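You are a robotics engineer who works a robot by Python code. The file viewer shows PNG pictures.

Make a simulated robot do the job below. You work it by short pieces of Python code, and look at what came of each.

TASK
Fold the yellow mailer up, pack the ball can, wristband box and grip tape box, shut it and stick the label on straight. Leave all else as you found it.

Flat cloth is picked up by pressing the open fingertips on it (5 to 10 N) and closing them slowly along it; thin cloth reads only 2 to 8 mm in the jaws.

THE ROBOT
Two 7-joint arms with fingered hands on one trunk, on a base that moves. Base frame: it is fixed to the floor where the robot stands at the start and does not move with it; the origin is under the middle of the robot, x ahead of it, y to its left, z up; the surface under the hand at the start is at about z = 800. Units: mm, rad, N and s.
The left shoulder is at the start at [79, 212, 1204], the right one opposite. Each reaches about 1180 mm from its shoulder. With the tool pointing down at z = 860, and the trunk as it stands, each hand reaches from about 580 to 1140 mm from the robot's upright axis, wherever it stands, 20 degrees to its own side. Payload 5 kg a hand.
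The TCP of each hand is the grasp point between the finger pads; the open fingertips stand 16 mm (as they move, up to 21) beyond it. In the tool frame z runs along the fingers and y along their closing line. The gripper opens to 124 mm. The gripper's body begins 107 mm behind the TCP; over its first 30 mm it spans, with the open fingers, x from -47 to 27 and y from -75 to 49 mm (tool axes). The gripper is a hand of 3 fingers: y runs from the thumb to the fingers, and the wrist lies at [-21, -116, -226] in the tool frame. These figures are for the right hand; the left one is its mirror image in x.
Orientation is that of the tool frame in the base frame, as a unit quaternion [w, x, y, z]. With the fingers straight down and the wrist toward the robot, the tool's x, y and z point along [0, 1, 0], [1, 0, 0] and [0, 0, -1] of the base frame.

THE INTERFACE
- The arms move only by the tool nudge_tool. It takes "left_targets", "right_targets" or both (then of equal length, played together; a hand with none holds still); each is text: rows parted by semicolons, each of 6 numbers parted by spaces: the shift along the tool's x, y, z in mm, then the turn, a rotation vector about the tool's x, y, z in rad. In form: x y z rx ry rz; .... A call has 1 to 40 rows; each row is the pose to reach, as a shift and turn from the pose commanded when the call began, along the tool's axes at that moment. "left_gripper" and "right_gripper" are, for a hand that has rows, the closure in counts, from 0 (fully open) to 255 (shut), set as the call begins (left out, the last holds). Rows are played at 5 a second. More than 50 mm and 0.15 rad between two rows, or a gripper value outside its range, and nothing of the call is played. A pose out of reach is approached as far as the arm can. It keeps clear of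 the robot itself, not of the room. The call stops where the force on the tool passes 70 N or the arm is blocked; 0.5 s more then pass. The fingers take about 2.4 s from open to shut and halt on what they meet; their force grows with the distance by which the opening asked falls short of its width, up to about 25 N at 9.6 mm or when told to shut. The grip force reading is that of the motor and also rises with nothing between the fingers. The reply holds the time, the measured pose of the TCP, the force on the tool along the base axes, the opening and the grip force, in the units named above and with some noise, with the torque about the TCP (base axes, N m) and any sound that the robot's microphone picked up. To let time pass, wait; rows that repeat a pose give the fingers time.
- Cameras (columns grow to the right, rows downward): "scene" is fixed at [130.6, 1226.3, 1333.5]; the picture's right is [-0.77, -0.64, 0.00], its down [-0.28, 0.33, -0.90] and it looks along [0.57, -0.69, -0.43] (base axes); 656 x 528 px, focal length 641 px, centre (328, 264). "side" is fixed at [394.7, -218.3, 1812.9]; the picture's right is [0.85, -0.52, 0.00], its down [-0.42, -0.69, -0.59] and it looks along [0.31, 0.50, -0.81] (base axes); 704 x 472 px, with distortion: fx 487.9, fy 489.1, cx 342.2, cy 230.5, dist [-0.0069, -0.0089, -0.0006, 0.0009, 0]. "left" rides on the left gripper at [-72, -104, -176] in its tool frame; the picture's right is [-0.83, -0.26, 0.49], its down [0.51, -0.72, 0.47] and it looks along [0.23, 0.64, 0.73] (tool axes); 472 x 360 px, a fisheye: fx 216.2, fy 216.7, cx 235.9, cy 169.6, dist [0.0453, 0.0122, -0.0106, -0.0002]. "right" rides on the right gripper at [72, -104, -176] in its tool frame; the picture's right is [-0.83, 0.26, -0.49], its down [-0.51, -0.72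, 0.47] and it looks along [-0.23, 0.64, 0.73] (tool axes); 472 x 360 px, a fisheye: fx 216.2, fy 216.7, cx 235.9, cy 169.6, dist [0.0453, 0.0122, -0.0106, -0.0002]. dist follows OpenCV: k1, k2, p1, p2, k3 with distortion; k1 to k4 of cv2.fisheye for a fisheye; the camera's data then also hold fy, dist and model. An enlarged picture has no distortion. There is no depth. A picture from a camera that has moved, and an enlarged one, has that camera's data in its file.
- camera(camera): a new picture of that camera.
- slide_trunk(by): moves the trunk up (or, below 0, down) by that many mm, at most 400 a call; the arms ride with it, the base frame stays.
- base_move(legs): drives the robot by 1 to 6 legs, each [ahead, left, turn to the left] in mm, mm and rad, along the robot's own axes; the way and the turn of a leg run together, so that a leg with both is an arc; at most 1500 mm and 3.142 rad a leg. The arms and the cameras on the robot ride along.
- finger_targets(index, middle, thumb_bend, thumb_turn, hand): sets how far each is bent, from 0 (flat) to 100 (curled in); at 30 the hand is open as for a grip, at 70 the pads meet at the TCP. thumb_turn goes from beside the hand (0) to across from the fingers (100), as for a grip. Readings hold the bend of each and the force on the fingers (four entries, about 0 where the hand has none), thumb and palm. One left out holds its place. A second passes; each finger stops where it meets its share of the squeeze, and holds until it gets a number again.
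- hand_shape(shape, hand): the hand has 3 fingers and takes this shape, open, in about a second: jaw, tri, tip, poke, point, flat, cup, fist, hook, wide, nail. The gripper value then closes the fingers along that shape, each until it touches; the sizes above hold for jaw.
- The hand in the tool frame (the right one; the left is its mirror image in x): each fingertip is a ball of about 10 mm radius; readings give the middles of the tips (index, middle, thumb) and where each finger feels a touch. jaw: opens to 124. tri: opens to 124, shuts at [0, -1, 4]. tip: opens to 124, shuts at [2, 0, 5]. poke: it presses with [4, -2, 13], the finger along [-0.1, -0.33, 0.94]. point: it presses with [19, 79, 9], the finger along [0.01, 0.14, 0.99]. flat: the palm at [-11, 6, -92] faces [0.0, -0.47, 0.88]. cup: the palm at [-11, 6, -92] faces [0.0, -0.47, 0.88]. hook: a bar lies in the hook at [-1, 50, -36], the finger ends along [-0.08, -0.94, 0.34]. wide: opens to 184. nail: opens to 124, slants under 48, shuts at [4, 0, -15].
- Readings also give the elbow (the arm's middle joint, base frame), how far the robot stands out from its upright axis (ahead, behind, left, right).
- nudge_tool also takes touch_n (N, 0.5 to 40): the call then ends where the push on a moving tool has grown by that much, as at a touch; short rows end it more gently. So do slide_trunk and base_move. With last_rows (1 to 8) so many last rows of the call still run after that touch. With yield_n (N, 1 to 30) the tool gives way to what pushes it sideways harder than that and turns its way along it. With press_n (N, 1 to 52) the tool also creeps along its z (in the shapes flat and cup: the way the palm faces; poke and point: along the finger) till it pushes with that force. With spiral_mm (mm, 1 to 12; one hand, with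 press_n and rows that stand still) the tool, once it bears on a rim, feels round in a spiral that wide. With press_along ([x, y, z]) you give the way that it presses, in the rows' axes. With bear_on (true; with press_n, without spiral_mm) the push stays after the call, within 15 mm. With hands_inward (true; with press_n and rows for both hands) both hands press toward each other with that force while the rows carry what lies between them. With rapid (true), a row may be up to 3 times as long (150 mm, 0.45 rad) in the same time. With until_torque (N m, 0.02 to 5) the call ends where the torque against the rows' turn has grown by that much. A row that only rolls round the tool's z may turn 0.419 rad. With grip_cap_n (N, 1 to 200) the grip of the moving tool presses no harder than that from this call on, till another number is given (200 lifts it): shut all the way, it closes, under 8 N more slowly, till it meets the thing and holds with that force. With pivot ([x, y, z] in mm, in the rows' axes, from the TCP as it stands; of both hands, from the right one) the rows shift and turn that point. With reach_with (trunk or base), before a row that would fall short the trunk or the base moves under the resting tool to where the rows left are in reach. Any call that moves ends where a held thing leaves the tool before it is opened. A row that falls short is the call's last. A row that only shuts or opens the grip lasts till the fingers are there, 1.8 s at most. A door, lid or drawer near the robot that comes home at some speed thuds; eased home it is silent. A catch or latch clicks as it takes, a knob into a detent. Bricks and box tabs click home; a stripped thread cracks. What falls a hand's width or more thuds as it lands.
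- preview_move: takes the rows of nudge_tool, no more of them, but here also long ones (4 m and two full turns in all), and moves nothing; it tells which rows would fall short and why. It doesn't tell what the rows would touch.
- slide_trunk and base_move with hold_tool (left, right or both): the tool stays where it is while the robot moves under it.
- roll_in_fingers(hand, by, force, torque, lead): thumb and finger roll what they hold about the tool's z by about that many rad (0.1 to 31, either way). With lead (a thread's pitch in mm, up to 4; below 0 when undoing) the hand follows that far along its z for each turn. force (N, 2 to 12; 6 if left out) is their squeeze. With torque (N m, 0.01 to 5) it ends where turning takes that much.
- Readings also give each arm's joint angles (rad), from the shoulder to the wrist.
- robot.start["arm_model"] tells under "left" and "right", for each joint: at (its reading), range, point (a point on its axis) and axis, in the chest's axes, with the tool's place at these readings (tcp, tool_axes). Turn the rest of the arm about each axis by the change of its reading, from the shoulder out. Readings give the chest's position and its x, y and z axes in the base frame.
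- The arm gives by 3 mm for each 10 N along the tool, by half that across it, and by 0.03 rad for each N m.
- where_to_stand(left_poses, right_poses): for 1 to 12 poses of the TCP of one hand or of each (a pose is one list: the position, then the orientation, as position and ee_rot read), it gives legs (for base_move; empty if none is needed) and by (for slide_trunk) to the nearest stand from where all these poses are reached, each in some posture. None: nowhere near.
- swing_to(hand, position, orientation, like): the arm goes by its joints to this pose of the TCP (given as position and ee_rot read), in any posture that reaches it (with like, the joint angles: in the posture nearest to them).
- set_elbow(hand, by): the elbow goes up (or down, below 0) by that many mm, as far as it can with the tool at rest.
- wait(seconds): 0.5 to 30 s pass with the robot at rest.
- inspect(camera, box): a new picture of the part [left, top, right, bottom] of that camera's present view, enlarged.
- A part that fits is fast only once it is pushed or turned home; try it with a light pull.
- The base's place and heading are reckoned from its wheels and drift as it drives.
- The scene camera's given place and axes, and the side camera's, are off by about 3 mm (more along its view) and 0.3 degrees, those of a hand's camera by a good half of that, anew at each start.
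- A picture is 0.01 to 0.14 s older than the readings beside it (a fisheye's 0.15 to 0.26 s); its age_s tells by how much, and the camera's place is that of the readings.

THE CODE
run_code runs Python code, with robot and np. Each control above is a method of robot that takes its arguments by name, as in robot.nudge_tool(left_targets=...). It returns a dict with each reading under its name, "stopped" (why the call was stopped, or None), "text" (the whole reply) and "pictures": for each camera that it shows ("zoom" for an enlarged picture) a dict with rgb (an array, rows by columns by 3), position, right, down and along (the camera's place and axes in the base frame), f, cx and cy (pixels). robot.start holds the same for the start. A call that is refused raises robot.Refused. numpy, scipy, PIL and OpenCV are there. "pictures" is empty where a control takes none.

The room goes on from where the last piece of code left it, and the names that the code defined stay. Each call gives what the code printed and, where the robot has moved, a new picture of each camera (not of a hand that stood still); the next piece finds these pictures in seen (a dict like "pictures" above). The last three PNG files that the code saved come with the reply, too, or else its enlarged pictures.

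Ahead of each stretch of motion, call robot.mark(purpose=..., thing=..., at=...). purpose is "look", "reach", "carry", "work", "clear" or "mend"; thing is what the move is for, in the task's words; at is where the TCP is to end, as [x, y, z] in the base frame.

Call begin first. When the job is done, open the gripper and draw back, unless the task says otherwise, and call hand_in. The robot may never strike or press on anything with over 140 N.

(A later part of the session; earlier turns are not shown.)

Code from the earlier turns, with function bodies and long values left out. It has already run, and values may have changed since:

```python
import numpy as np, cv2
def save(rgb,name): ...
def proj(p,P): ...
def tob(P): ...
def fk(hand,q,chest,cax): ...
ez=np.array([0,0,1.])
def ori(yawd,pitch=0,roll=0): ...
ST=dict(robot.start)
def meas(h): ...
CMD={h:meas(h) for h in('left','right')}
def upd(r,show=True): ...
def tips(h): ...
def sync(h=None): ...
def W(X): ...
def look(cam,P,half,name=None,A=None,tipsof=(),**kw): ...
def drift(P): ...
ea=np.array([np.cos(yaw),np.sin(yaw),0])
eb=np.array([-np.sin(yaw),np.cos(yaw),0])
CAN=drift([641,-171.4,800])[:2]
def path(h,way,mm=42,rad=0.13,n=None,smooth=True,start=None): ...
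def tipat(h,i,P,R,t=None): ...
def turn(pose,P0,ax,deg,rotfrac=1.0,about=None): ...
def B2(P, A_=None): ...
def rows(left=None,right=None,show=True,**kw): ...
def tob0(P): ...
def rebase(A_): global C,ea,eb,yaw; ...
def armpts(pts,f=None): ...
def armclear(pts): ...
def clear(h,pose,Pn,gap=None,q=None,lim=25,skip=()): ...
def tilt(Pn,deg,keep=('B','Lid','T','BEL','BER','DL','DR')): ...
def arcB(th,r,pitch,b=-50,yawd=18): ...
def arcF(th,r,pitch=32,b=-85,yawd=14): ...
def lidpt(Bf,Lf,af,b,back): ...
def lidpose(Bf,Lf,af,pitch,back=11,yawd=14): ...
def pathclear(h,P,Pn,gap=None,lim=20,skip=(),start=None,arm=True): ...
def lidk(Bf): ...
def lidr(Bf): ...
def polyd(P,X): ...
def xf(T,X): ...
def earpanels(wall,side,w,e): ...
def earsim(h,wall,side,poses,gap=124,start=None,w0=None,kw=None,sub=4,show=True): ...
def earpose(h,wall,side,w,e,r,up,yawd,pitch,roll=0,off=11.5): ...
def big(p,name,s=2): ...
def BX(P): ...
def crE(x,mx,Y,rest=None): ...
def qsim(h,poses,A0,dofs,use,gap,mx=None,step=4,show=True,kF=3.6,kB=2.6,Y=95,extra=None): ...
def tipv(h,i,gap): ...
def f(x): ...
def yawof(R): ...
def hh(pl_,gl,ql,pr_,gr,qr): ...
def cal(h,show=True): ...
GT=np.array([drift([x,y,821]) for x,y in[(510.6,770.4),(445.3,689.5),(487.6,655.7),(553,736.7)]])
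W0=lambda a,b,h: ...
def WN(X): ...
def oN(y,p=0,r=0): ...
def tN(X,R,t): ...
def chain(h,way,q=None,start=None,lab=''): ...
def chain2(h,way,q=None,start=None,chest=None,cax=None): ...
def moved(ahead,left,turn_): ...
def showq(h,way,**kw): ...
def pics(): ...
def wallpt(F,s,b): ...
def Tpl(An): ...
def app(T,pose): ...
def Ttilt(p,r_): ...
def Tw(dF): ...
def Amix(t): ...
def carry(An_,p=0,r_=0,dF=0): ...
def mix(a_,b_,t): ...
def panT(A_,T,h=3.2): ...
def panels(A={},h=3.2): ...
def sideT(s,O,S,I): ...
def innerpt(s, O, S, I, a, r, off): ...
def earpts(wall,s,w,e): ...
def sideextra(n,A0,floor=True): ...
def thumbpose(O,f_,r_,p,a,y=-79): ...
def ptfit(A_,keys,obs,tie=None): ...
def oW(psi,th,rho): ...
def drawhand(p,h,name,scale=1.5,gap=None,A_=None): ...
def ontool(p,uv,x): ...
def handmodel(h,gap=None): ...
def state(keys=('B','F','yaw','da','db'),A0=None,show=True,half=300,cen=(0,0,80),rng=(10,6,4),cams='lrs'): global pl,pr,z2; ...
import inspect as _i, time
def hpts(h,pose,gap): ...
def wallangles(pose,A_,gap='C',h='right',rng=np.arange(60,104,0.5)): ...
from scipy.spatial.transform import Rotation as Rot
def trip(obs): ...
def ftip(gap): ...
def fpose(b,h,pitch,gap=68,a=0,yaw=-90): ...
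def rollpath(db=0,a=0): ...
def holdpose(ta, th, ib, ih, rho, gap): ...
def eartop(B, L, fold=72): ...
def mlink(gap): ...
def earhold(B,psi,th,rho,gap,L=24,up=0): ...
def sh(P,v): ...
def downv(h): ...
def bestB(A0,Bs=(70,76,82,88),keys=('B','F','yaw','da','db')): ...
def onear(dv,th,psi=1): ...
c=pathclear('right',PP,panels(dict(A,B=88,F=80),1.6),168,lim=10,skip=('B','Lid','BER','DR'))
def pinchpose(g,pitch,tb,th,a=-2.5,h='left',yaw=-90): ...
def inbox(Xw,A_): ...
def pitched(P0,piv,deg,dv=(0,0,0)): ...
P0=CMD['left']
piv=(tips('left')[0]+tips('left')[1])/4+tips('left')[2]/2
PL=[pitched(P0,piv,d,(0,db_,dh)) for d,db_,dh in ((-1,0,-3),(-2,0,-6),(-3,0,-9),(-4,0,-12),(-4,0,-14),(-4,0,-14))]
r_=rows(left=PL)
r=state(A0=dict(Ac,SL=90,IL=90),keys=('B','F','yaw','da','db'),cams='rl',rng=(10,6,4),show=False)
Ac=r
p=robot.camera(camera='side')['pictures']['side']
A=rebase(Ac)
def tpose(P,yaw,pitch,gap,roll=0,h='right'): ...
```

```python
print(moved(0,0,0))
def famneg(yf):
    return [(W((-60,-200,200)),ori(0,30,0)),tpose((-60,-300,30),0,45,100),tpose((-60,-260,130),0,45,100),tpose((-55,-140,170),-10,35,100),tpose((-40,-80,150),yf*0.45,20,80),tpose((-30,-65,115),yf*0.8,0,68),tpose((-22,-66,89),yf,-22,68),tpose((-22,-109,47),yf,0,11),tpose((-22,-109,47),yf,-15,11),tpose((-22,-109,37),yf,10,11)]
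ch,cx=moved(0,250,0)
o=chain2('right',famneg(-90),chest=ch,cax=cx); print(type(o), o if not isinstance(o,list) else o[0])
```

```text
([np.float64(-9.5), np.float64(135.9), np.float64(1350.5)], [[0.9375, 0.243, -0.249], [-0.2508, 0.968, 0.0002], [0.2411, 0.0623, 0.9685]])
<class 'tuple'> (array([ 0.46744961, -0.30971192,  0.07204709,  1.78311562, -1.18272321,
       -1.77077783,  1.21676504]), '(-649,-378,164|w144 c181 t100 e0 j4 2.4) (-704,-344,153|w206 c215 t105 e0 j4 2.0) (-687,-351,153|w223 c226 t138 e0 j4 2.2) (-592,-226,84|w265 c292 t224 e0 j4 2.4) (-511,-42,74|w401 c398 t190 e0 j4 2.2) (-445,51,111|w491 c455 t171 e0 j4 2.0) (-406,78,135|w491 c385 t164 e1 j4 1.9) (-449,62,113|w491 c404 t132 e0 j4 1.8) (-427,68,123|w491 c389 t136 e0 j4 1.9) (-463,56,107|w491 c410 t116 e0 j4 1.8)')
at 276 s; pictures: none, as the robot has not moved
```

```python
def famneg(yf):
    g=72
    return [tpose((-115,-300,25),0,55,g),tpose((-60,-300,25),0,55,g),tpose((-60,-260,130),0,52,g),tpose((-55,-140,170),0,45,g),tpose((-45,-85,155),yf*0.2,35,g),tpose((-35,-68,128),yf*0.55,18,g),tpose((-30,-64,105),yf*0.9,-5,g),tpose((-28,-66,89),yf,-22,g),tpose((-28,-109,47),yf,0,11),tpose((-28,-109,47),yf,-15,11),tpose((-28,-109,35),yf,10,11)]
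q0=np.array(ST['right_joint angles'])
pre=[(W((-35,-140,135)),oW(2,10,62)),(W((-70,-230,140)),ori(0,35,0)),tpose((-115,-300,25),0,55,72)]
q1,s=chain2('right',pre); print(s)
for ahead,left,turn_ in ((0,150,0),(0,200,0),(0,200,0.15),(-40,200,0),(0,250,0)):
    ch,cx=moved(ahead,left,turn_)
    for yf in (-90,):
        q,s=chain2('right',famneg(yf),q=q1,start=pre[-1],chest=ch,cax=cx); print(ahead,left,turn_,yf,s)
    q,s=chain2('left',[meas('left'),(meas('left')[0],ori(-88,12,0))],chest=ch,cax=cx); print('   L',q.round(2),s)
```

```text
(-553,-525,102|w60 c144 t89 e0 j4 2.0) (-669,-404,78|w63 c157 t129 e0 j4 2.4) (-785,-327,113|w161 c269 t106 e0 j4 2.1)
0 150 0 -90 (-785,-305,124|w253 c269 t106 e0 j4 2.1) (-731,-323,107|w248 c231 t72 e0 j4 2.0) (-699,-408,132|w165 c241 t107 e0 j4 2.3) (-611,-371,101|w170 c292 t198 e0 j4 2.4) (-566,-213,66|w264 c383 t206 e0 j4 2.3) (-506,-62,90|w391 c448 t181 e0 j4 2.0) (-445,-10,123|w391 c440 t170 e0 j4 1.9) (-434,-16,125|w391 c369 t160 e32 j4 1.9) (-460,-28,112|w391 c399 t133 e0 j4 1.8) (-452,-16,119|w391 c389 t138 e0 j4 1.9) (-465,-36,107|w391 c410 t116 e0 j4 1.7)
   L [ 1.59  0.78 -1.9   1.58 -0.76  0.62  1.72] (-205,495,539|w503 c675 t190 e0 j4 1.6) (-269,559,450|w508 c697 t159 e0 j4 1.6)
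0 200 0 -90 (-783,-289,133|w260 c269 t106 e0 j4 2.1) (-730,-307,118|w256 c231 t72 e0 j4 2.0) (-707,-394,155|w178 c241 t107 e0 j4 2.2) (-619,-381,130|w176 c292 t198 e0 j4 2.4) (-561,-235,75|w247 c380 t207 e0 j4 2.3) (-493,-83,78|w387 c441 t173 e0 j4 2.1) (-439,6,114|w441 c441 t166 e0 j4 1.9) (-425,30,128|w441 c378 t162 e14 j4 1.9) (-459,15,110|w441 c403 t133 e0 j4 1.8) (-444,25,119|w441 c389 t137 e0 j4 1.9) (-469,7,105|w441 c410 t116 e0 j4 1.8)
   L [ 1.59  0.71 -1.9   1.59 -0.81  0.57  1.81] (-185,508,541|w503 c675 t190 e0 j4 1.6) (-249,583,445|w508 c697 t159 e0 j4 1.6)
0 200 0.15 -90 (-781,-274,145|w267 c269 t106 e0 j4 2.1) (-729,-294,127|w262 c231 t72 e0 j4 2.0) (-711,-384,166|w189 c241 t107 e0 j4 2.3) (-622,-382,140|w183 c292 t198 e0 j4 2.4) (-560,-238,77|w244 c380 t207 e0 j4 2.4) (-490,-79,73|w386 c441 t170 e0 j4 2.2) (-433,14,105|w452 c441 t162 e0 j4 2.0) (-416,56,128|w452 c382 t161 e5 j4 2.0) (-456,39,109|w452 c403 t132 e0 j4 1.9) (-437,47,117|w452 c389 t136 e0 j4 2.0) (-469,32,103|w452 c410 t116 e0 j4 1.8)
   L [ 1.58  0.53 -1.88  1.49 -0.81  0.64  1.8 ] (-214,501,525|w503 c675 t190 e0 j4 1.5) (-273,569,431|w508 c697 t159 e0 j4 1.5)
-40 200 0 -90 (-785,-303,121|w254 c269 t106 e0 j4 2.0) (-730,-317,110|w252 c231 t72 e0 j4 1.9) (-704,-402,148|w171 c241 t107 e0 j4 2.2) (-618,-382,128|w172 c292 t198 e0 j4 2.3) (-560,-241,80|w245 c380 t208 e0 j4 2.2) (-494,-96,86|w379 c439 t176 e0 j4 2.0) (-444,-10,122|w436 c441 t170 e0 j4 1.8) (-434,25,140|w436 c384 t168 e1 j4 1.8) (-463,5,120|w436 c403 t138 e0 j4 1.7) (-450,14,128|w436 c389 t142 e0 j4 1.8) (-472,0,114|w436 c410 t121 e0 j4 1.7)
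   L [ 1.58  0.66 -1.87  1.46 -0.76  0.64  1.75] (-219,495,526|w503 c675 t190 e0 j4 1.5) (-275,562,439|w508 c697 t159 e0 j4 1.5)
0 250 0 -90 (-781,-270,143|w269 c269 t106 e0 j4 2.0) (-728,-287,129|w265 c231 t72 e0 j4 1.9) (-715,-374,178|w198 c241 t107 e0 j4 2.2) (-631,-382,165|w189 c292 t198 e0 j4 2.4) (-562,-255,94|w236 c381 t212 e0 j4 2.3) (-484,-106,77|w365 c435 t170 e0 j4 2.1) (-432,8,103|w491 c441 t159 e2 j4 2.0) (-413,66,128|w491 c384 t161 e2 j4 1.9) (-454,50,107|w491 c403 t131 e0 j4 1.9) (-434,58,117|w491 c389 t136 e0 j4 1.9) (-468,44,101|w491 c410 t115 e0 j4 1.8)
   L [ 1.59  0.63 -1.91  1.58 -0.85  0.52  1.9 ] (-169,519,542|w504 c675 t190 e0 j4 1.6) (-229,603,442|w508 c697 t159 e0 j4 1.6)
at 276 s; pictures: none, as the robot has not moved
```

```python
robot.mark(purpose='reach',thing='yellow mailer (stand for its right side)',at=[float(x) for x in meas('right')[0]])
r_=robot.base_move(legs=[[-50,230,0]],hold_tool='both'); upd(r_)
print([l for l in r_['text'].split('\n') if not l.startswith(('left_','right_'))])
print(ST['left_joint angles'],ST['right_joint angles'])
time.sleep(0.3)
r=state(keys=('B','F','yaw','da','db'),cams='rl',rng=(14,8,4))
print(state(keys=('yaw','da','db'),cams='s',A0=r,show=False,rng=(14,8,4)))
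```

```text
t 281.8 stopped: None ['stops so far: 1']
  l tcp [  0.8 144.8  40.5] F [ 1.1 -5.3 14.9] gap 17.2 ff [18.0, 6.6, 0.0, 0.0, 19.2, 0.1] elb [-216.  507.  521.] 
     tips [[-7.6, 118.1, 33.8], [14.3, 117.4, 34.1], [0.7, 142.5, 39.2]]
  r tcp [-37.5 -91.7  91.5] F [-3.   0.9 10.2] gap 138.4 ff [0.0, 9.1, 0.0, 0.0, 2.6, 0.0] elb [-599. -343.  129.] 
     tips [[53.1, -99.2, 120.0], [56.5, -106.7, 96.5], [-86.8, -105.4, 54.9]]
['clock: 281.8', 'trunk travel left (down, up): [-529.0, 35.0]', 'robot x, y, heading: [-126.5, 354.0, 0.259]', 'stands out: [775.0, 260.0, 477.0, 546.0]', 'chest position: [-116.7, 354.4, 1351.0]', 'chest axes: [[0.9366, 0.2461, -0.2493], [-0.2541, 0.9672, 0.0003], [0.2411, 0.0631, 0.9684]]', 'stops so far: 1']
[1.812, 0.424, -2.152, 1.447, -0.998, 0.632, 2.143] [0.22, 0.52, -0.005, 1.684, 1.796, -0.796, -0.099]
fit {'B': 90.45, 'F': 91.24, 'yaw': 0.44, 'da': 2.56, 'db': 4.05} 372 med 0.74
fit {'yaw': 0.43, 'da': 0.33, 'db': 4.66} 179 med 1.25
{'yaw': 0.43, 'da': 0.33, 'db': 4.66, 'B': 90.45, 'Lid': -0.5, 'F': 91.24, 'DR': -43, 'BER': 71, 'T': 0, 'DL': 0, 'FER': 73, 'BEL': 90, 'FEL': 90, 'OL': 90, 'SL': 90, 'IL': 90, 'tilt': 0}
at 282 s; pictures: scene, right, left, side, a1.png, a3.png, a2.png
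```

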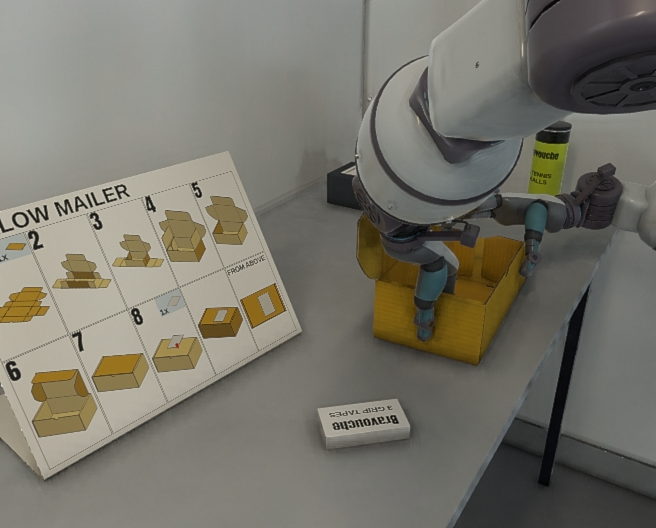

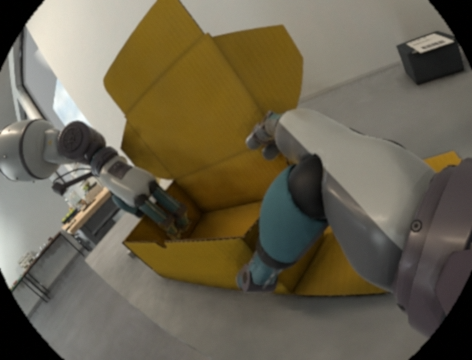

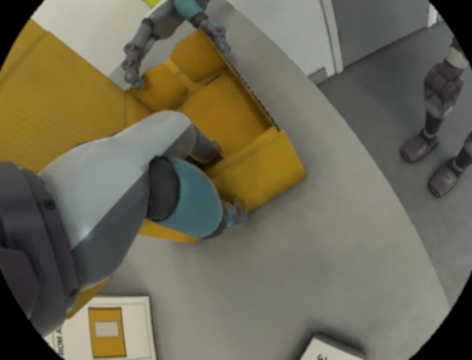

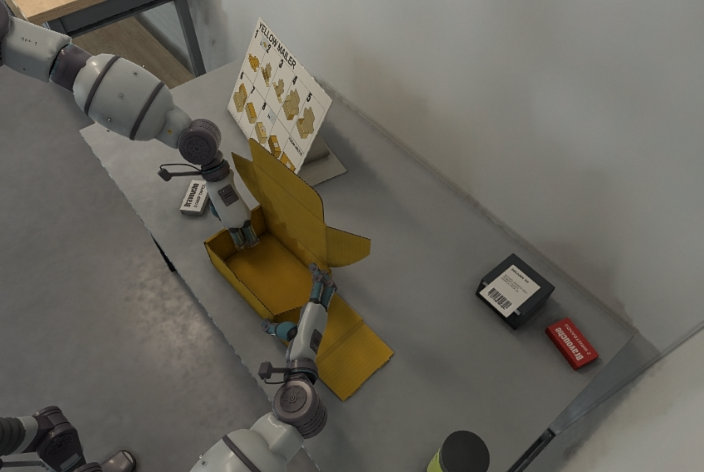

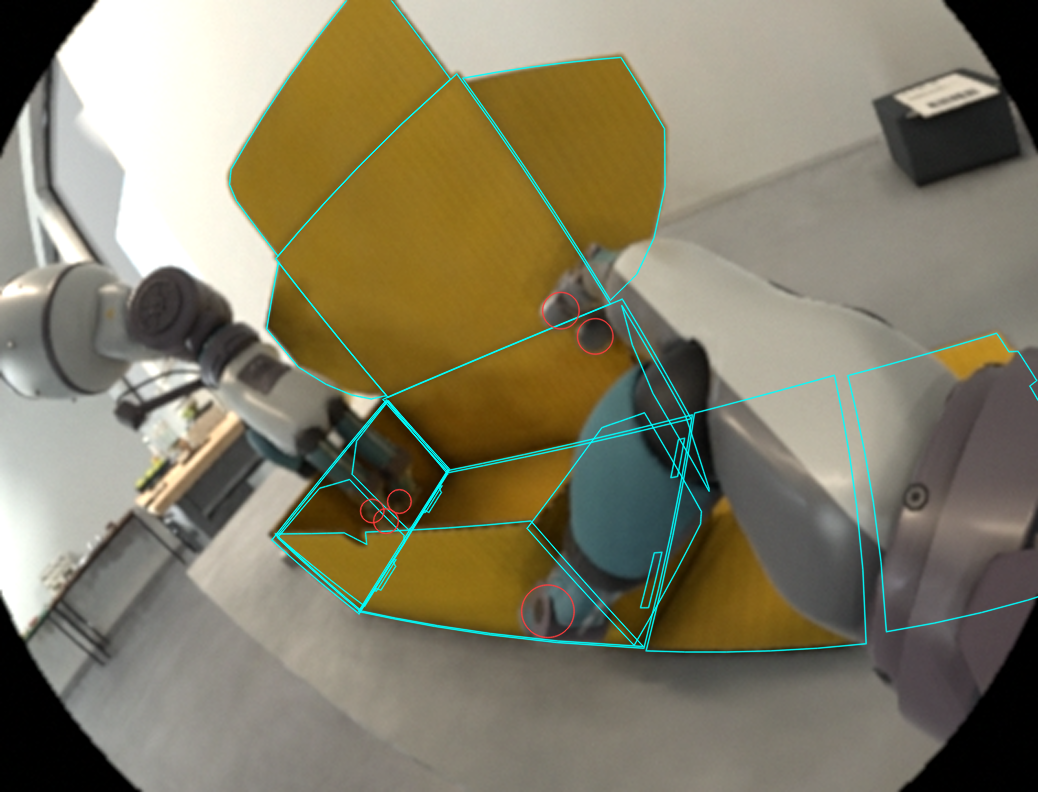

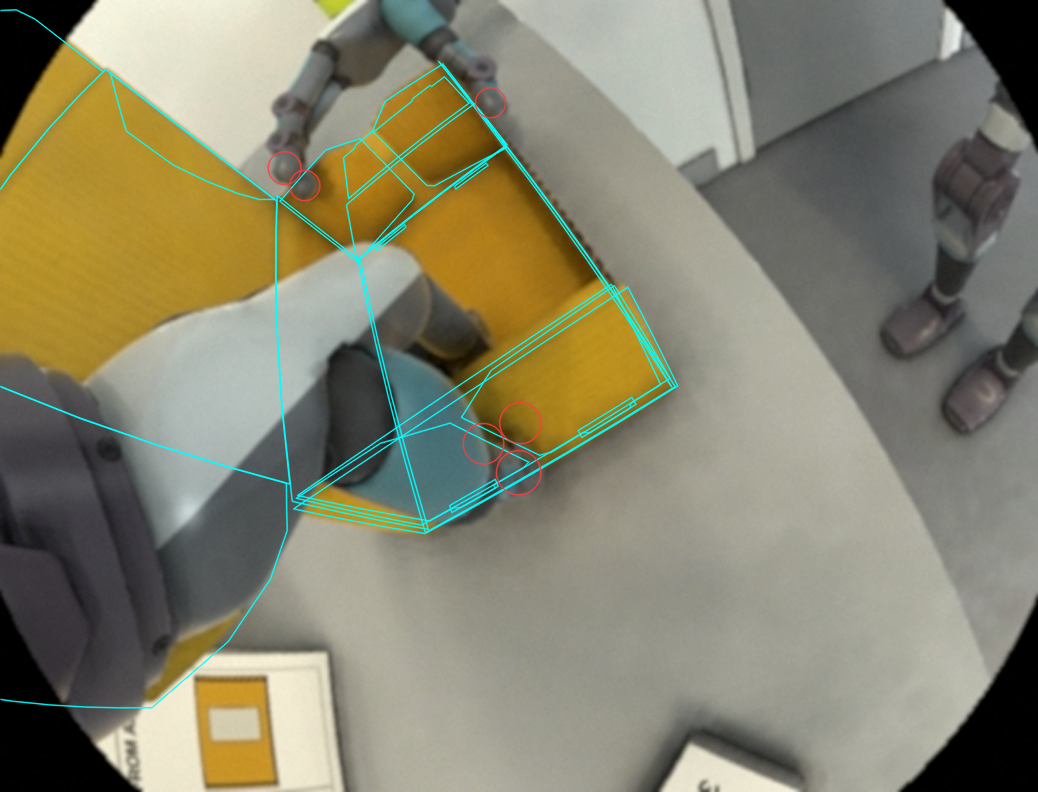

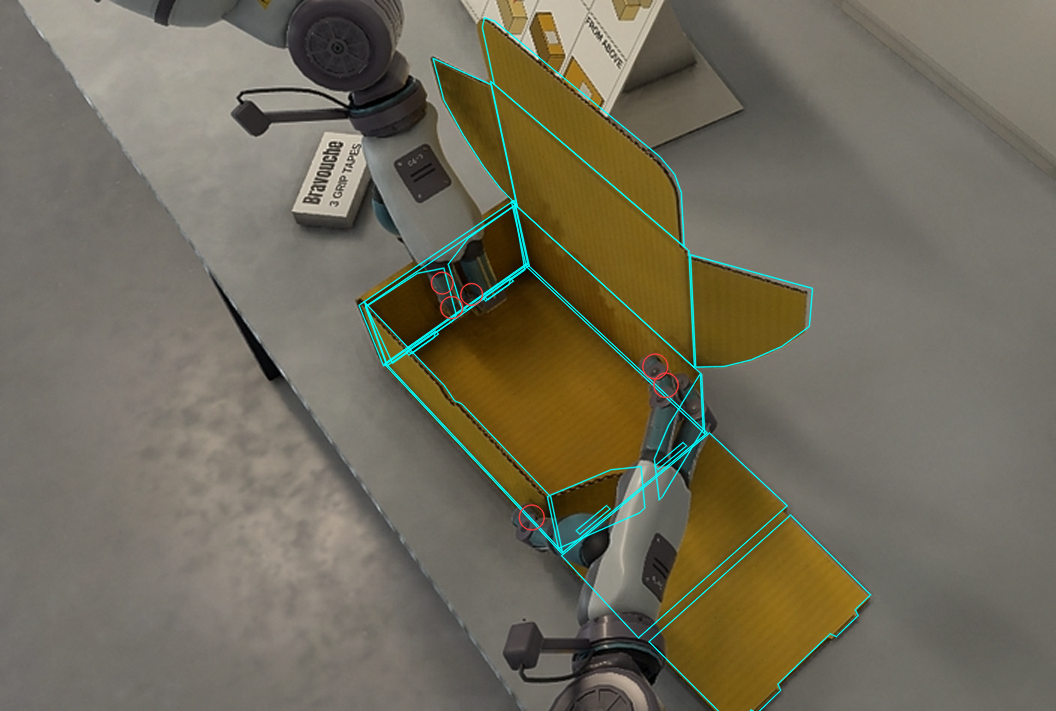

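```python
A=rebase(r); A.update(B=90.4,F=91)
cal('left');cal('right')
L0=CMD['left']; Lm=meas('left')
print(tob(L0[0]),tob(Lm[0]),[tob(t).round(1) for t in tips('left')])
print(np.array([[Lm[1][:,i]@e for e in (ea,eb,ez)] for i in range(3)]).round(3))
def rollbox(P,rho,dl=0,piv=None):
    # rotate pose about right crease, left end up; dl: hand lags by dl degrees (about the pinch)
    Rr=Rot.from_rotvec(np.radians(rho)*ea).as_matrix(); O=W((0,-128.5,1.6))
    p=O+Rr@(P[0]-O); R=Rr@P[1]
    if dl:
        c=O+Rr@(piv-O); Rl=Rot.from_rotvec(np.radians(-dl)*ea).as_matrix(); p=c+Rl@(p-c); R=Rl@R
    return (p,R)
pivL=(tips('left')[0]+tips('left')[1])/4+tips('left')[2]/2
print(tob(rollbox(Lm,48)[0]))
showq('left',[rollbox(Lm,x) for x in (12,24,36,44,50)])
def probe(b,h,psi=0,th=-10,rho=68,gap=16,a=18): return tipat('right',1,(a,b,h),oW(psi,th,rho),tipv('right',1,gap))
Pp=probe(-133,13.2)
print([tob(Pp[0]+Pp[1]@tipv('right',i,16)).round(0).tolist() for i in range(3)])
showq('right',[(W((-30,-135,125)),oW(2,5,70)),(W((-5,-190,90)),oW(0,-8,68)),probe(-175,20),Pp])
```

```text
cmd-meas left [ 1.8  0.7 -1. ]
cmd-meas right [-0.5  1.4 -0.1]
[  1.12092206 141.44056906  39.50116139] [ -0.63480218 140.77250221  40.5       ] [array([ -9.3, 114.1,  33.8]), array([ 12.6, 113.3,  34.1]), array([ -0.8, 138.4,  39.2])]
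[[ 0.999 -0.032  0.005]
 [-0.031 -0.989 -0.142]
 [ 0.009  0.142 -0.99 ]]
[ -0.63480218  22.77013897 227.73764725]
   [ -1. 127.  96.] [ 1.99  0.29 -2.27  1.48 -1.06  0.72  2.38] e0 elb [-200.  447.  599.] {'can': 633, 'tab': 221, 'wall': 501, 'board': 227}
   [ -1. 102. 147.] [ 2.09  0.13 -2.32  1.45 -1.06  0.87  2.52] e0 elb [-194.  373.  651.] {'can': 576, 'tab': 278, 'wall': 494, 'board': 255}
   [ -1.  66. 191.] [ 2.15 -0.04 -2.34  1.35 -1.03  1.06  2.59] e0 elb [-198.  291.  675.] {'can': 511, 'tab': 320, 'wall': 486, 'board': 288}
   [ -1.  38. 217.] [ 2.16 -0.17 -2.35  1.25 -1.01  1.2   2.61] e0 elb [-205.  234.  676.] {'can': 462, 'tab': 344, 'wall': 481, 'board': 322}
   [ -1.  15. 233.] [ 2.15 -0.26 -2.37  1.14 -1.    1.32  2.61] e0 elb [-213.  190.  668.] {'can': 423, 'tab': 356, 'wall': 477, 'board': 360}
[[22.0, -124.0, 36.0], [18.0, -133.0, 13.0], [-15.0, -127.0, 34.0]]
   [ -30. -135.  125.] [ 0.27  0.62 -0.    1.67  1.81 -0.87  0.04] e0 elb [-585. -383.  158.] {'can': 133, 'tab': 90, 'wall': 200, 'board': 529}
   [  -5. -190.   90.] [ 0.35  0.71 -0.07  1.52  1.78 -0.93  0.22] e0 elb [-553. -414.  188.] {'can': 75, 'tab': 101, 'wall': 172, 'board': 557}
   [   3. -173.   39.] [ 0.39  0.66 -0.12  1.43  1.76 -0.93  0.17] e0 elb [-540. -391.  173.] {'can': 81, 'tab': 59, 'wall': 183, 'board': 543}
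   [   3. -131.   32.] [ 0.39  0.63 -0.16  1.47  1.7  -0.88  0.22] e0 elb [-539. -378.  164.] {'can': 107, 'tab': 52, 'wall': 202, 'board': 506}
at 282 s; pictures: scene, side
```

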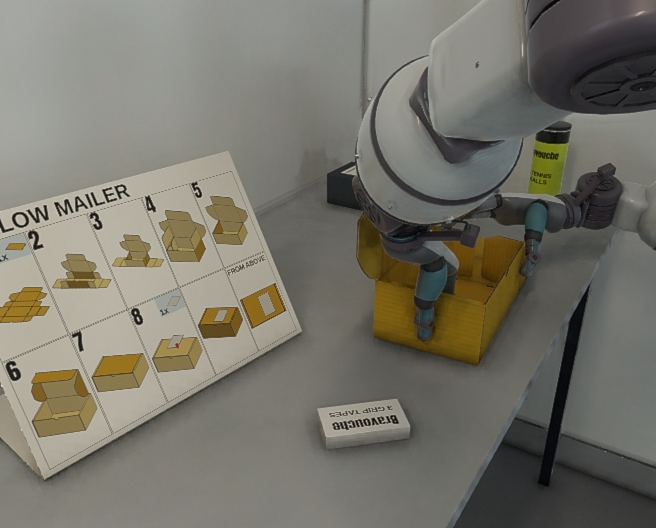

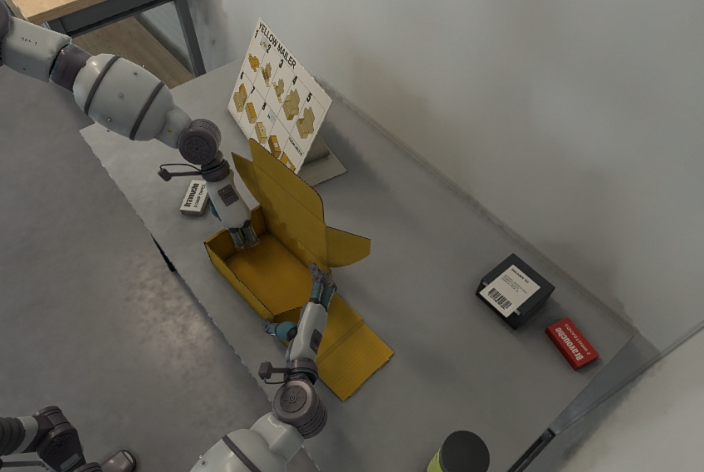

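```python
P0=CMD['right']
way=[sh(P0,-4*ea-6*eb+12*ez),(W((-38,-140,108)),oW(1,8,70)),(W((-22,-182,92)),oW(0,2,69))]
P=path('right',way,mm=34)
for p_ in P: print(tob(p_[0]).round(0),end=' ')
robot.mark(purpose='clear',thing='yellow mailer (let go of the right ear)',at=[float(x) for x in P[-1][0]])
r_=rows(right=P)
time.sleep(0.3)
r=state(keys=('B','F','yaw','da','db'),cams='rl',rng=(10,6,4))
```

```text
[ -41. -121.  106.] [ -33. -153.  103.] [ -22. -182.   92.] t 282.9 stopped: stopped in row 3 (right hand): the held thing left the tool; the commanded pose is now the measured one ["right joints allow a turn about the tool's z of: [3.142, -2.618]", 'stops so far: 1', 'stopped in row 3 (right hand): the held thing left the tool; the commanded pose is now the measured one']
  l tcp [  2.9 142.8  42.4] F [-0.4 -0.3 -0.2] gap 16.5 ff [13.2, 4.6, 0.0, 0.1, 17.8, 0.1] elb [-216.  510.  522.] 
     tips [[-4.8, 116.5, 35.4], [16.3, 115.3, 36.2], [2.2, 140.5, 41.2]]
  r tcp [ -32.2 -140.3  106.8] F [-0.7 -0.3  0.7] gap 134.9 ff [0.0, 0.2, 0.0, 0.0, 0.1, 0.0] elb [-592. -366.  146.] 
     tips [[59.5, -147.7, 131.4], [60.6, -155.9, 101.7], [-77.8, -155.9, 70.1]]
fit {'B': 90.9, 'F': 90.71, 'yaw': 0.3, 'da': 4.22, 'db': 1.91} 372 med 0.76
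at 283 s; pictures: scene, right, left, side, a1.png, a3.png, a2.png
```

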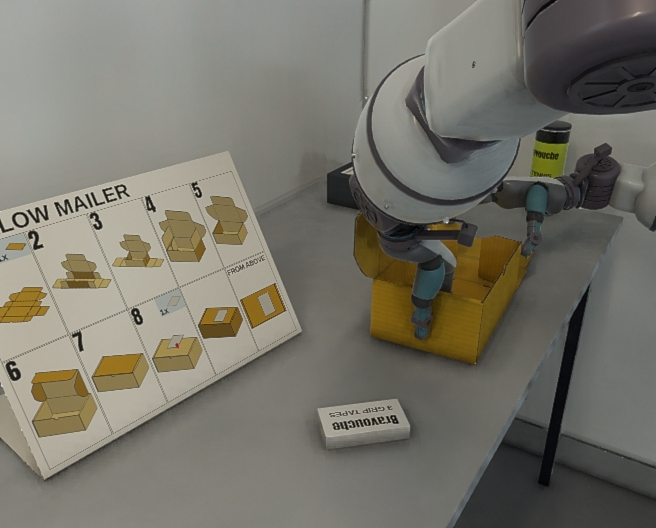

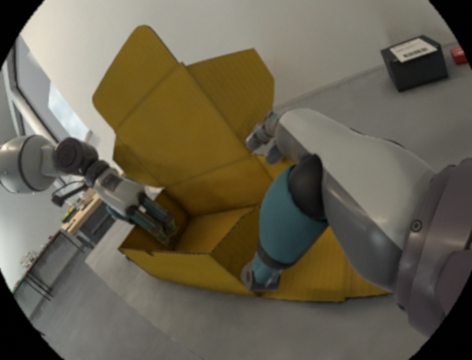

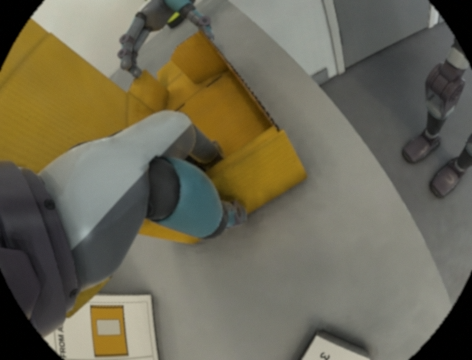

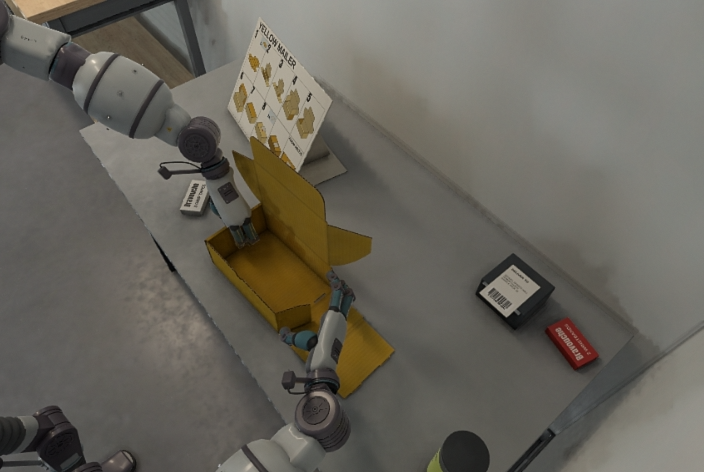

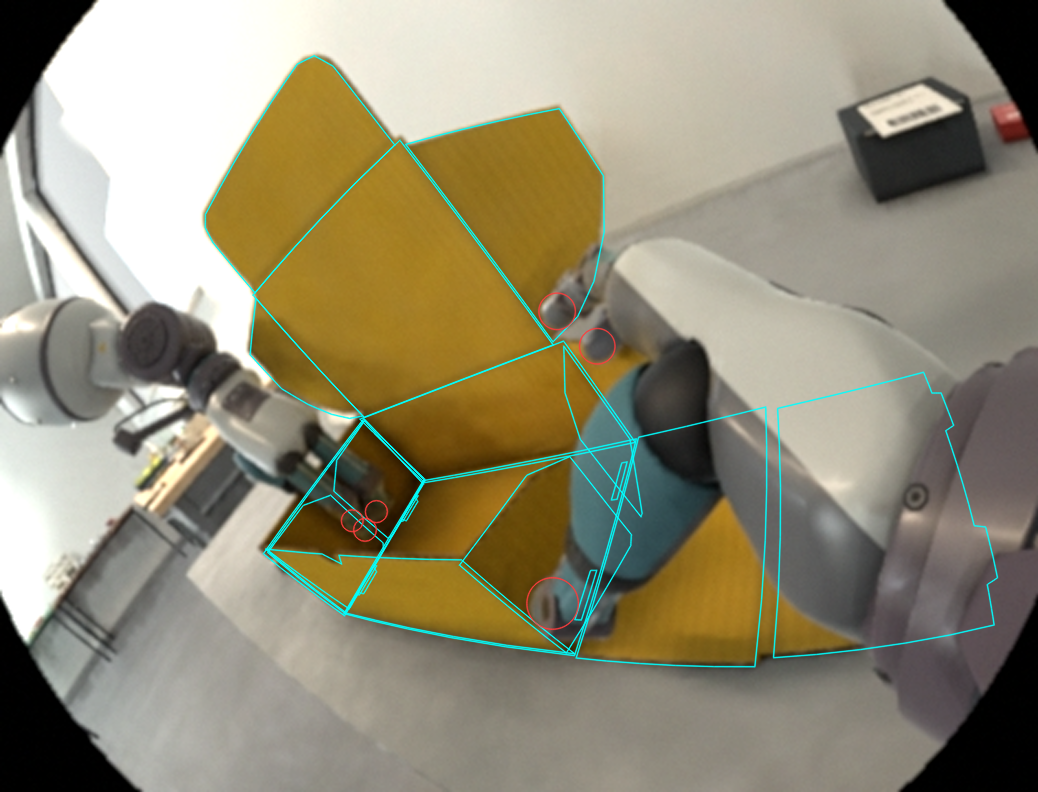

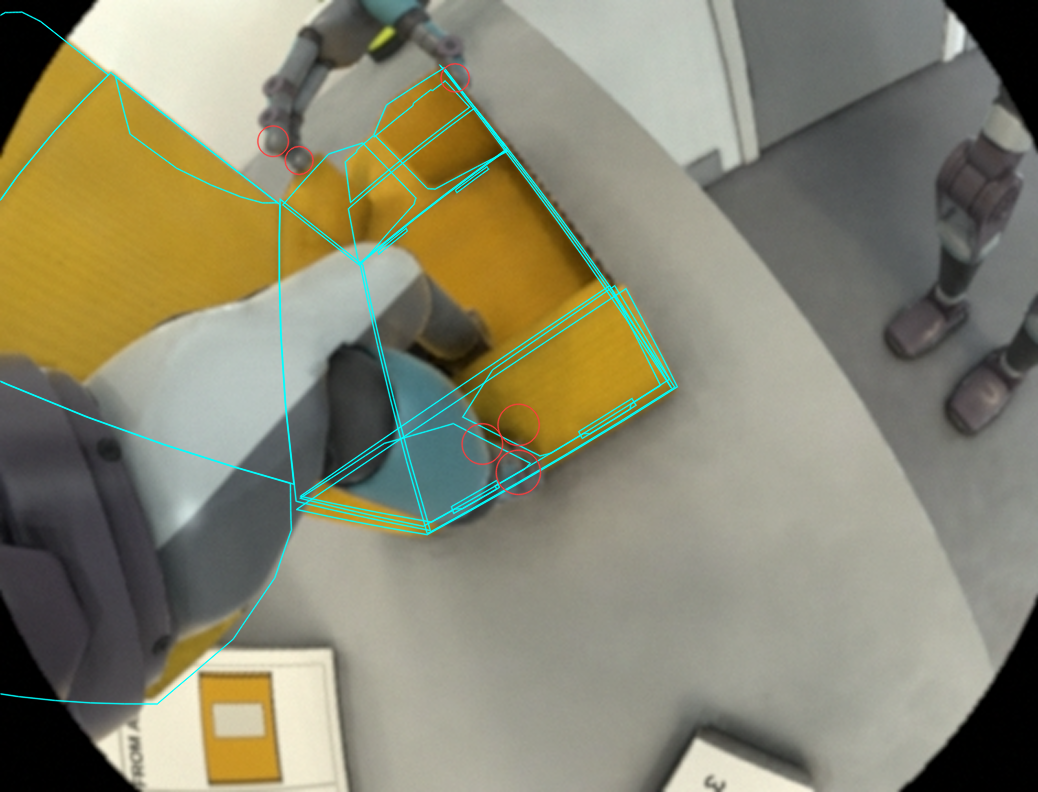

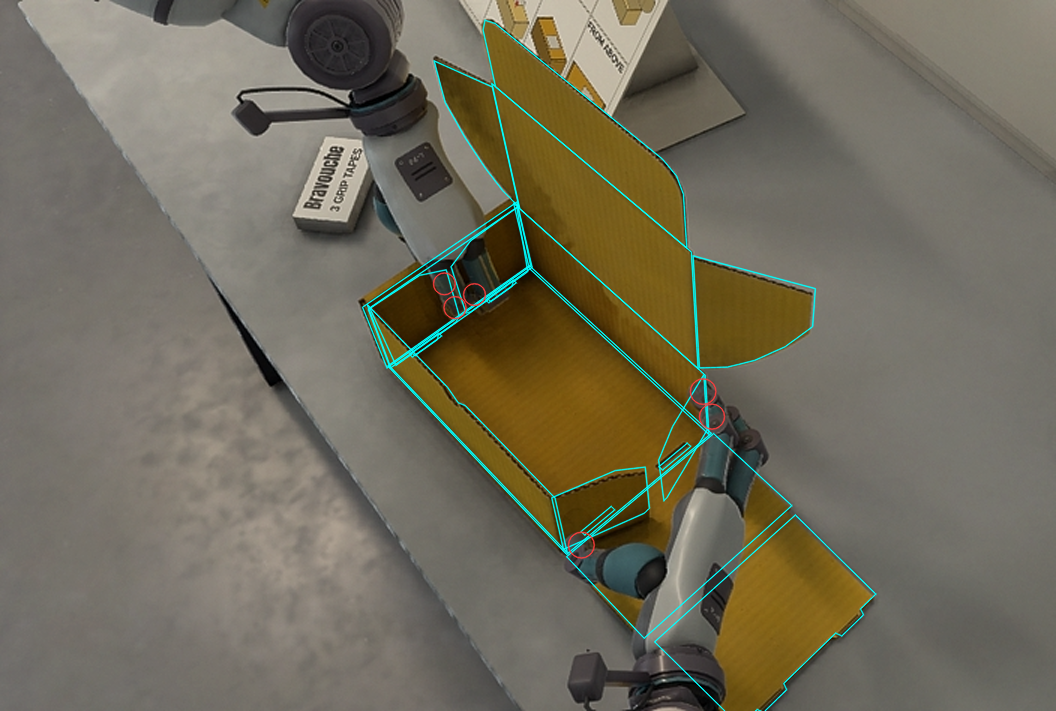

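```python
A=rebase(r); A.update(B=90.5,F=90.7)
sync()
way=[(W((-34,-150,128)),oW(1,6,70)),(W((-20,-200,118)),oW(0,0,69)),(W((-5,-225,75)),oW(0,-5,68))]
P=path('right',way,mm=30)
P+=[P[-1]]*2
for p_ in P: print(tob(p_[0]).round(0),end=' ')
showq('right',[P[-1]])
robot.mark(purpose='reach',thing='yellow mailer (right ears)',at=[float(x) for x in P[-1][0]])
r_=rows(right=P,right_gripper=217)
time.sleep(0.3)
r=state(keys=('yaw','da','db'),cams='rl',rng=(10,6,4),cen=(0,-120,50),half=160)
```

```text
[ -33. -155.  124.] [ -26. -178.  122.] [ -19. -199.  112.] [ -12. -213.   95.] [  -5. -225.   75.] [  -5. -225.   75.] [  -5. -225.   75.]    [  -5. -225.   75.] [ 0.36  0.69 -0.02  1.43  1.84 -0.99  0.07] e0 elb [-555. -404.  183.] {'can': 44, 'tab': 84, 'wall': 162, 'board': 563}
t 285.6 stopped: None ["right joints allow a turn about the tool's z of: [2.793, -1.571]", 'stops so far: 1']
  l tcp [ -0.4 139.2  41.3] F [-0.1  0.  -0.2] gap 16.5 ff [13.5, 4.5, 0.0, 0.1, 18.1, 0.1] elb [-219.  509.  522.] 
     tips [[-8.4, 112.9, 34.3], [12.8, 111.6, 35.1], [-1.0, 137.0, 40.1]]
  r tcp [  -5.4 -227.3   75.1] F [0.7 0.5 0.4] gap 31.1 ff [0.0, 0.0, 0.0, 0.1, 0.1, 0.0] elb [-556. -402.  178.] 
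     tips [[19.3, -218.9, 79.2], [16.8, -228.0, 57.7], [-34.4, -223.6, 76.3]]
fit {'yaw': -0.09, 'da': -1.2, 'db': 1.42} 456 med 1.03
at 286 s; pictures: scene, right, side, a1.png, a3.png, a2.png
```

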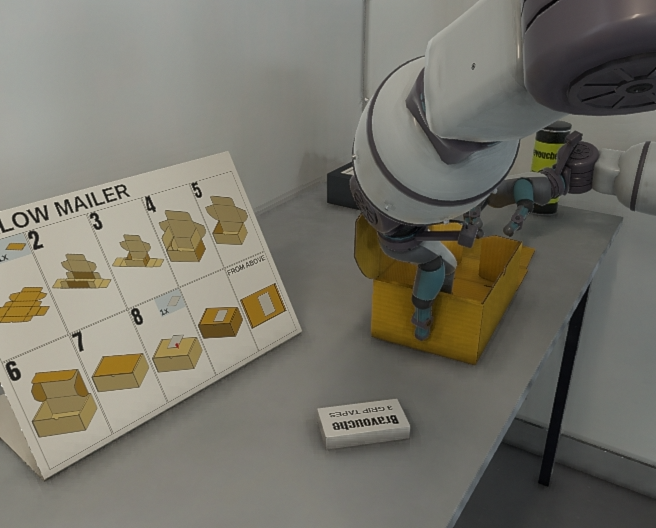

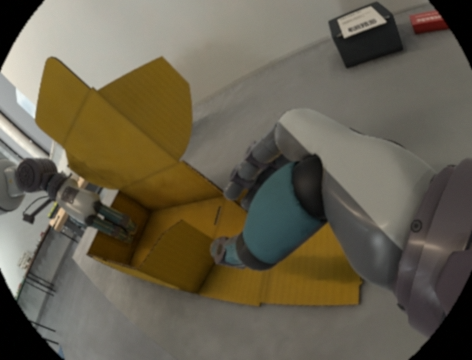

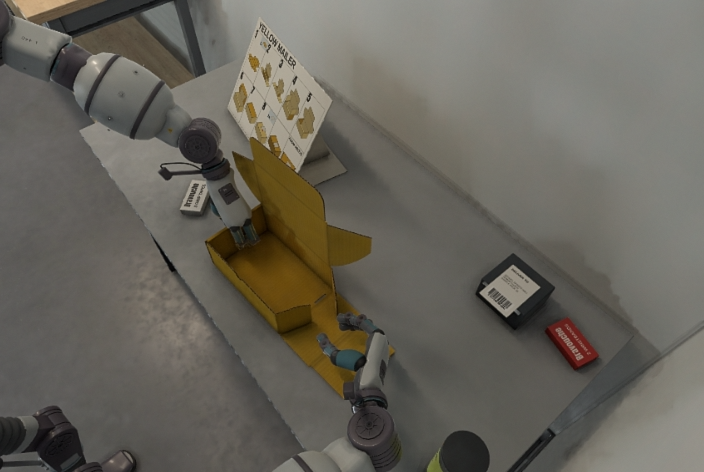

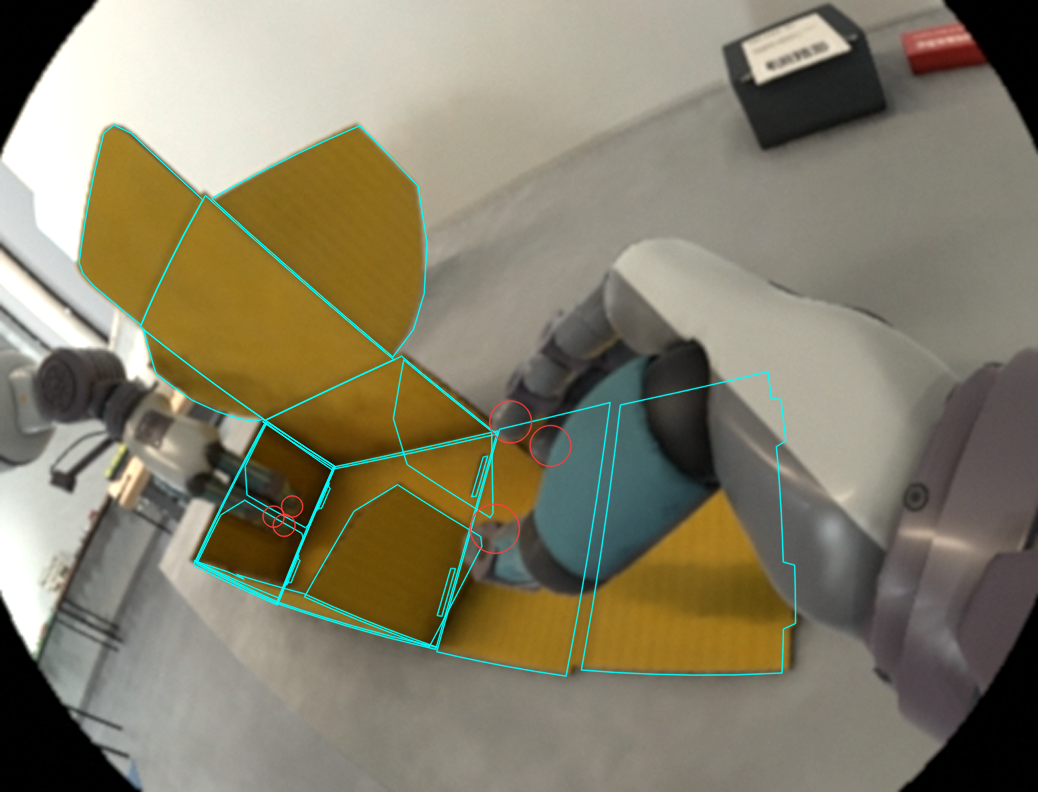

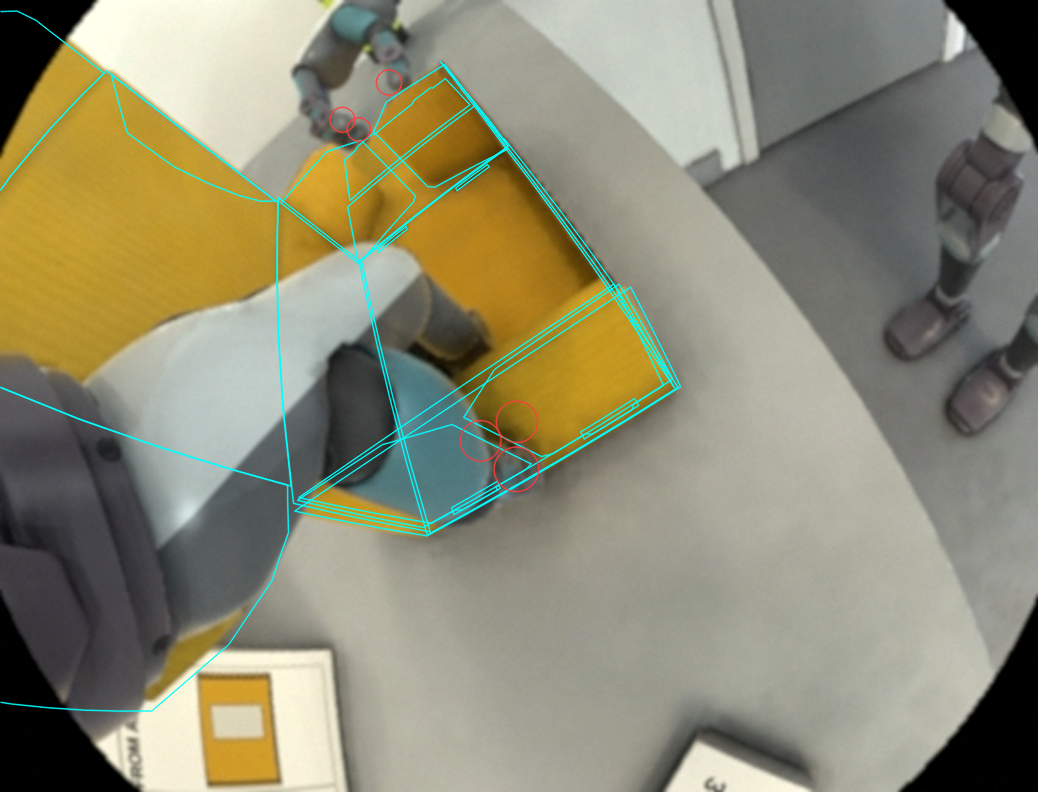

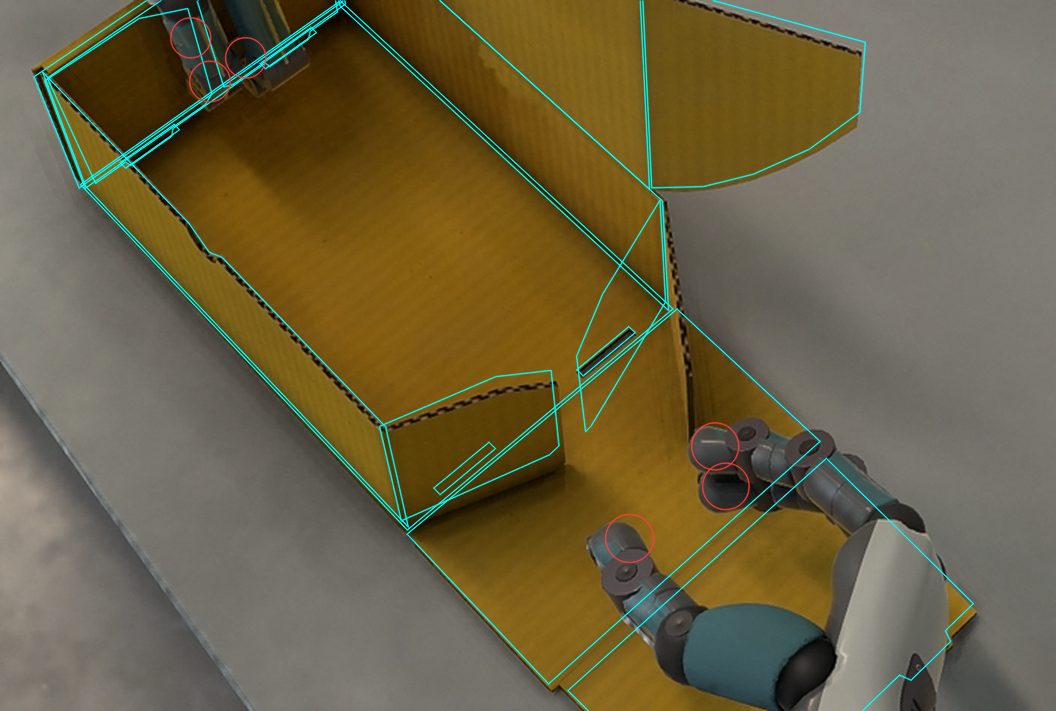

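```python
off=np.array([r['da'],r['db']*0.7,0])
ti=np.array(ST['right_fingertips'][0]); tm=np.array(ST['right_fingertips'][1]); tt=np.array(ST['right_fingertips'][2]); print(ti,tm,tt)
Rp=oW(0,-6,68)
def ip(a,b,hm):
    P=tipat('right',0,np.array([a,b,0])+off,Rp,ti); d=hm-tob(P[0]+Rp@tm)[2]; return sh(P,d*ez)
PP=[ip(*x) for x in ((40,-212,42),(55,-196,28),(50,-181,21),(41,-167,20),(30,-153,20),(25,-141,19),(23.5,-133,17),(23.5,-132.5,13),(23.5,-132.5,10.5),(23.5,-132.5,10.5))]
for p_ in PP: print([tob(p_[0]+Rp@t).round(0).tolist() for t in (tm,tt)])
showq('right',[PP[1],PP[-1]])
```

```text
[ 8.7 24.4  5.3] [-14.8  23.6   5. ] [  0.4 -28.9   4. ]
[[36.0, -220.0, 42.0], [-15.0, -215.0, 62.0]]
[[51.0, -204.0, 28.0], [0.0, -199.0, 48.0]]
[[46.0, -189.0, 21.0], [-5.0, -184.0, 41.0]]
[[37.0, -175.0, 20.0], [-14.0, -170.0, 40.0]]
[[26.0, -161.0, 20.0], [-25.0, -156.0, 40.0]]
[[21.0, -149.0, 19.0], [-30.0, -144.0, 39.0]]
[[19.0, -141.0, 17.0], [-31.0, -136.0, 37.0]]
[[19.0, -141.0, 13.0], [-31.0, -136.0, 33.0]]
[[19.0, -141.0, 10.0], [-31.0, -136.0, 30.0]]
[[19.0, -141.0, 10.0], [-31.0, -136.0, 30.0]]
   [  29. -203.   46.] [ 0.45  0.63 -0.08  1.32  1.79 -0.99  0.04] e0 elb [-518. -380.  173.] {'can': 47, 'tab': 57, 'wall': 176, 'board': 557}
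   [  -3. -140.   28.] [ 0.36  0.6  -0.11  1.46  1.73 -0.89  0.1 ] e0 elb [-551. -367.  154.] {'can': 87, 'tab': 43, 'wall': 208, 'board': 513}
at 286 s; pictures: none, as the robot has not moved
```

```python
p=look('side',tuple(tob(np.r_[drift(CAN)[:2],1003.])),70,'b1.png')
c=proj(p,np.r_[drift(CAN)[:2],1003.]); print(c*1.5, tob(np.r_[drift(CAN)[:2],1003.]))
wr=PP[1][0]+PP[1][1]@np.array([-21,-116,-226.]); print('wrist',tob(wr))
```

```text
Traceback (most recent call last):
  File "code195", line 1, in <module>
    p=look('side',tuple(tob(np.r_[drift(CAN)[:2],1003.])),70,'b1.png')
                                  ~~~~~^^^^^
  File "code18", line 17, in drift
    def drift(P): return RzD@(np.asarray(P)-C_true)+C_true+[DR[0],DR[1],0]
                              ~~~~~~~~~~~~~^~~~~~~
ValueError: operands could not be broadcast together with shapes (2,) (3,)
at 286 s; pictures: none, as the robot has not moved
```

```python
ct=drift(np.r_[CAN[:2],1003.])
p=look('side',tuple(tob(ct)),70,'b1.png')
print(np.array(proj(p,ct))*1.5, tob(ct))
wr=PP[1][0]+PP[1][1]@np.array([-21,-116,-226.]); print('wrist',tob(wr))
```

```text
[532.26608653 499.00829855] [ -46.35505296 -559.32356523  203.        ]
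wrist [ -79.65228606 -420.58944139  122.93520478]
at 286 s; pictures: b1.png
```

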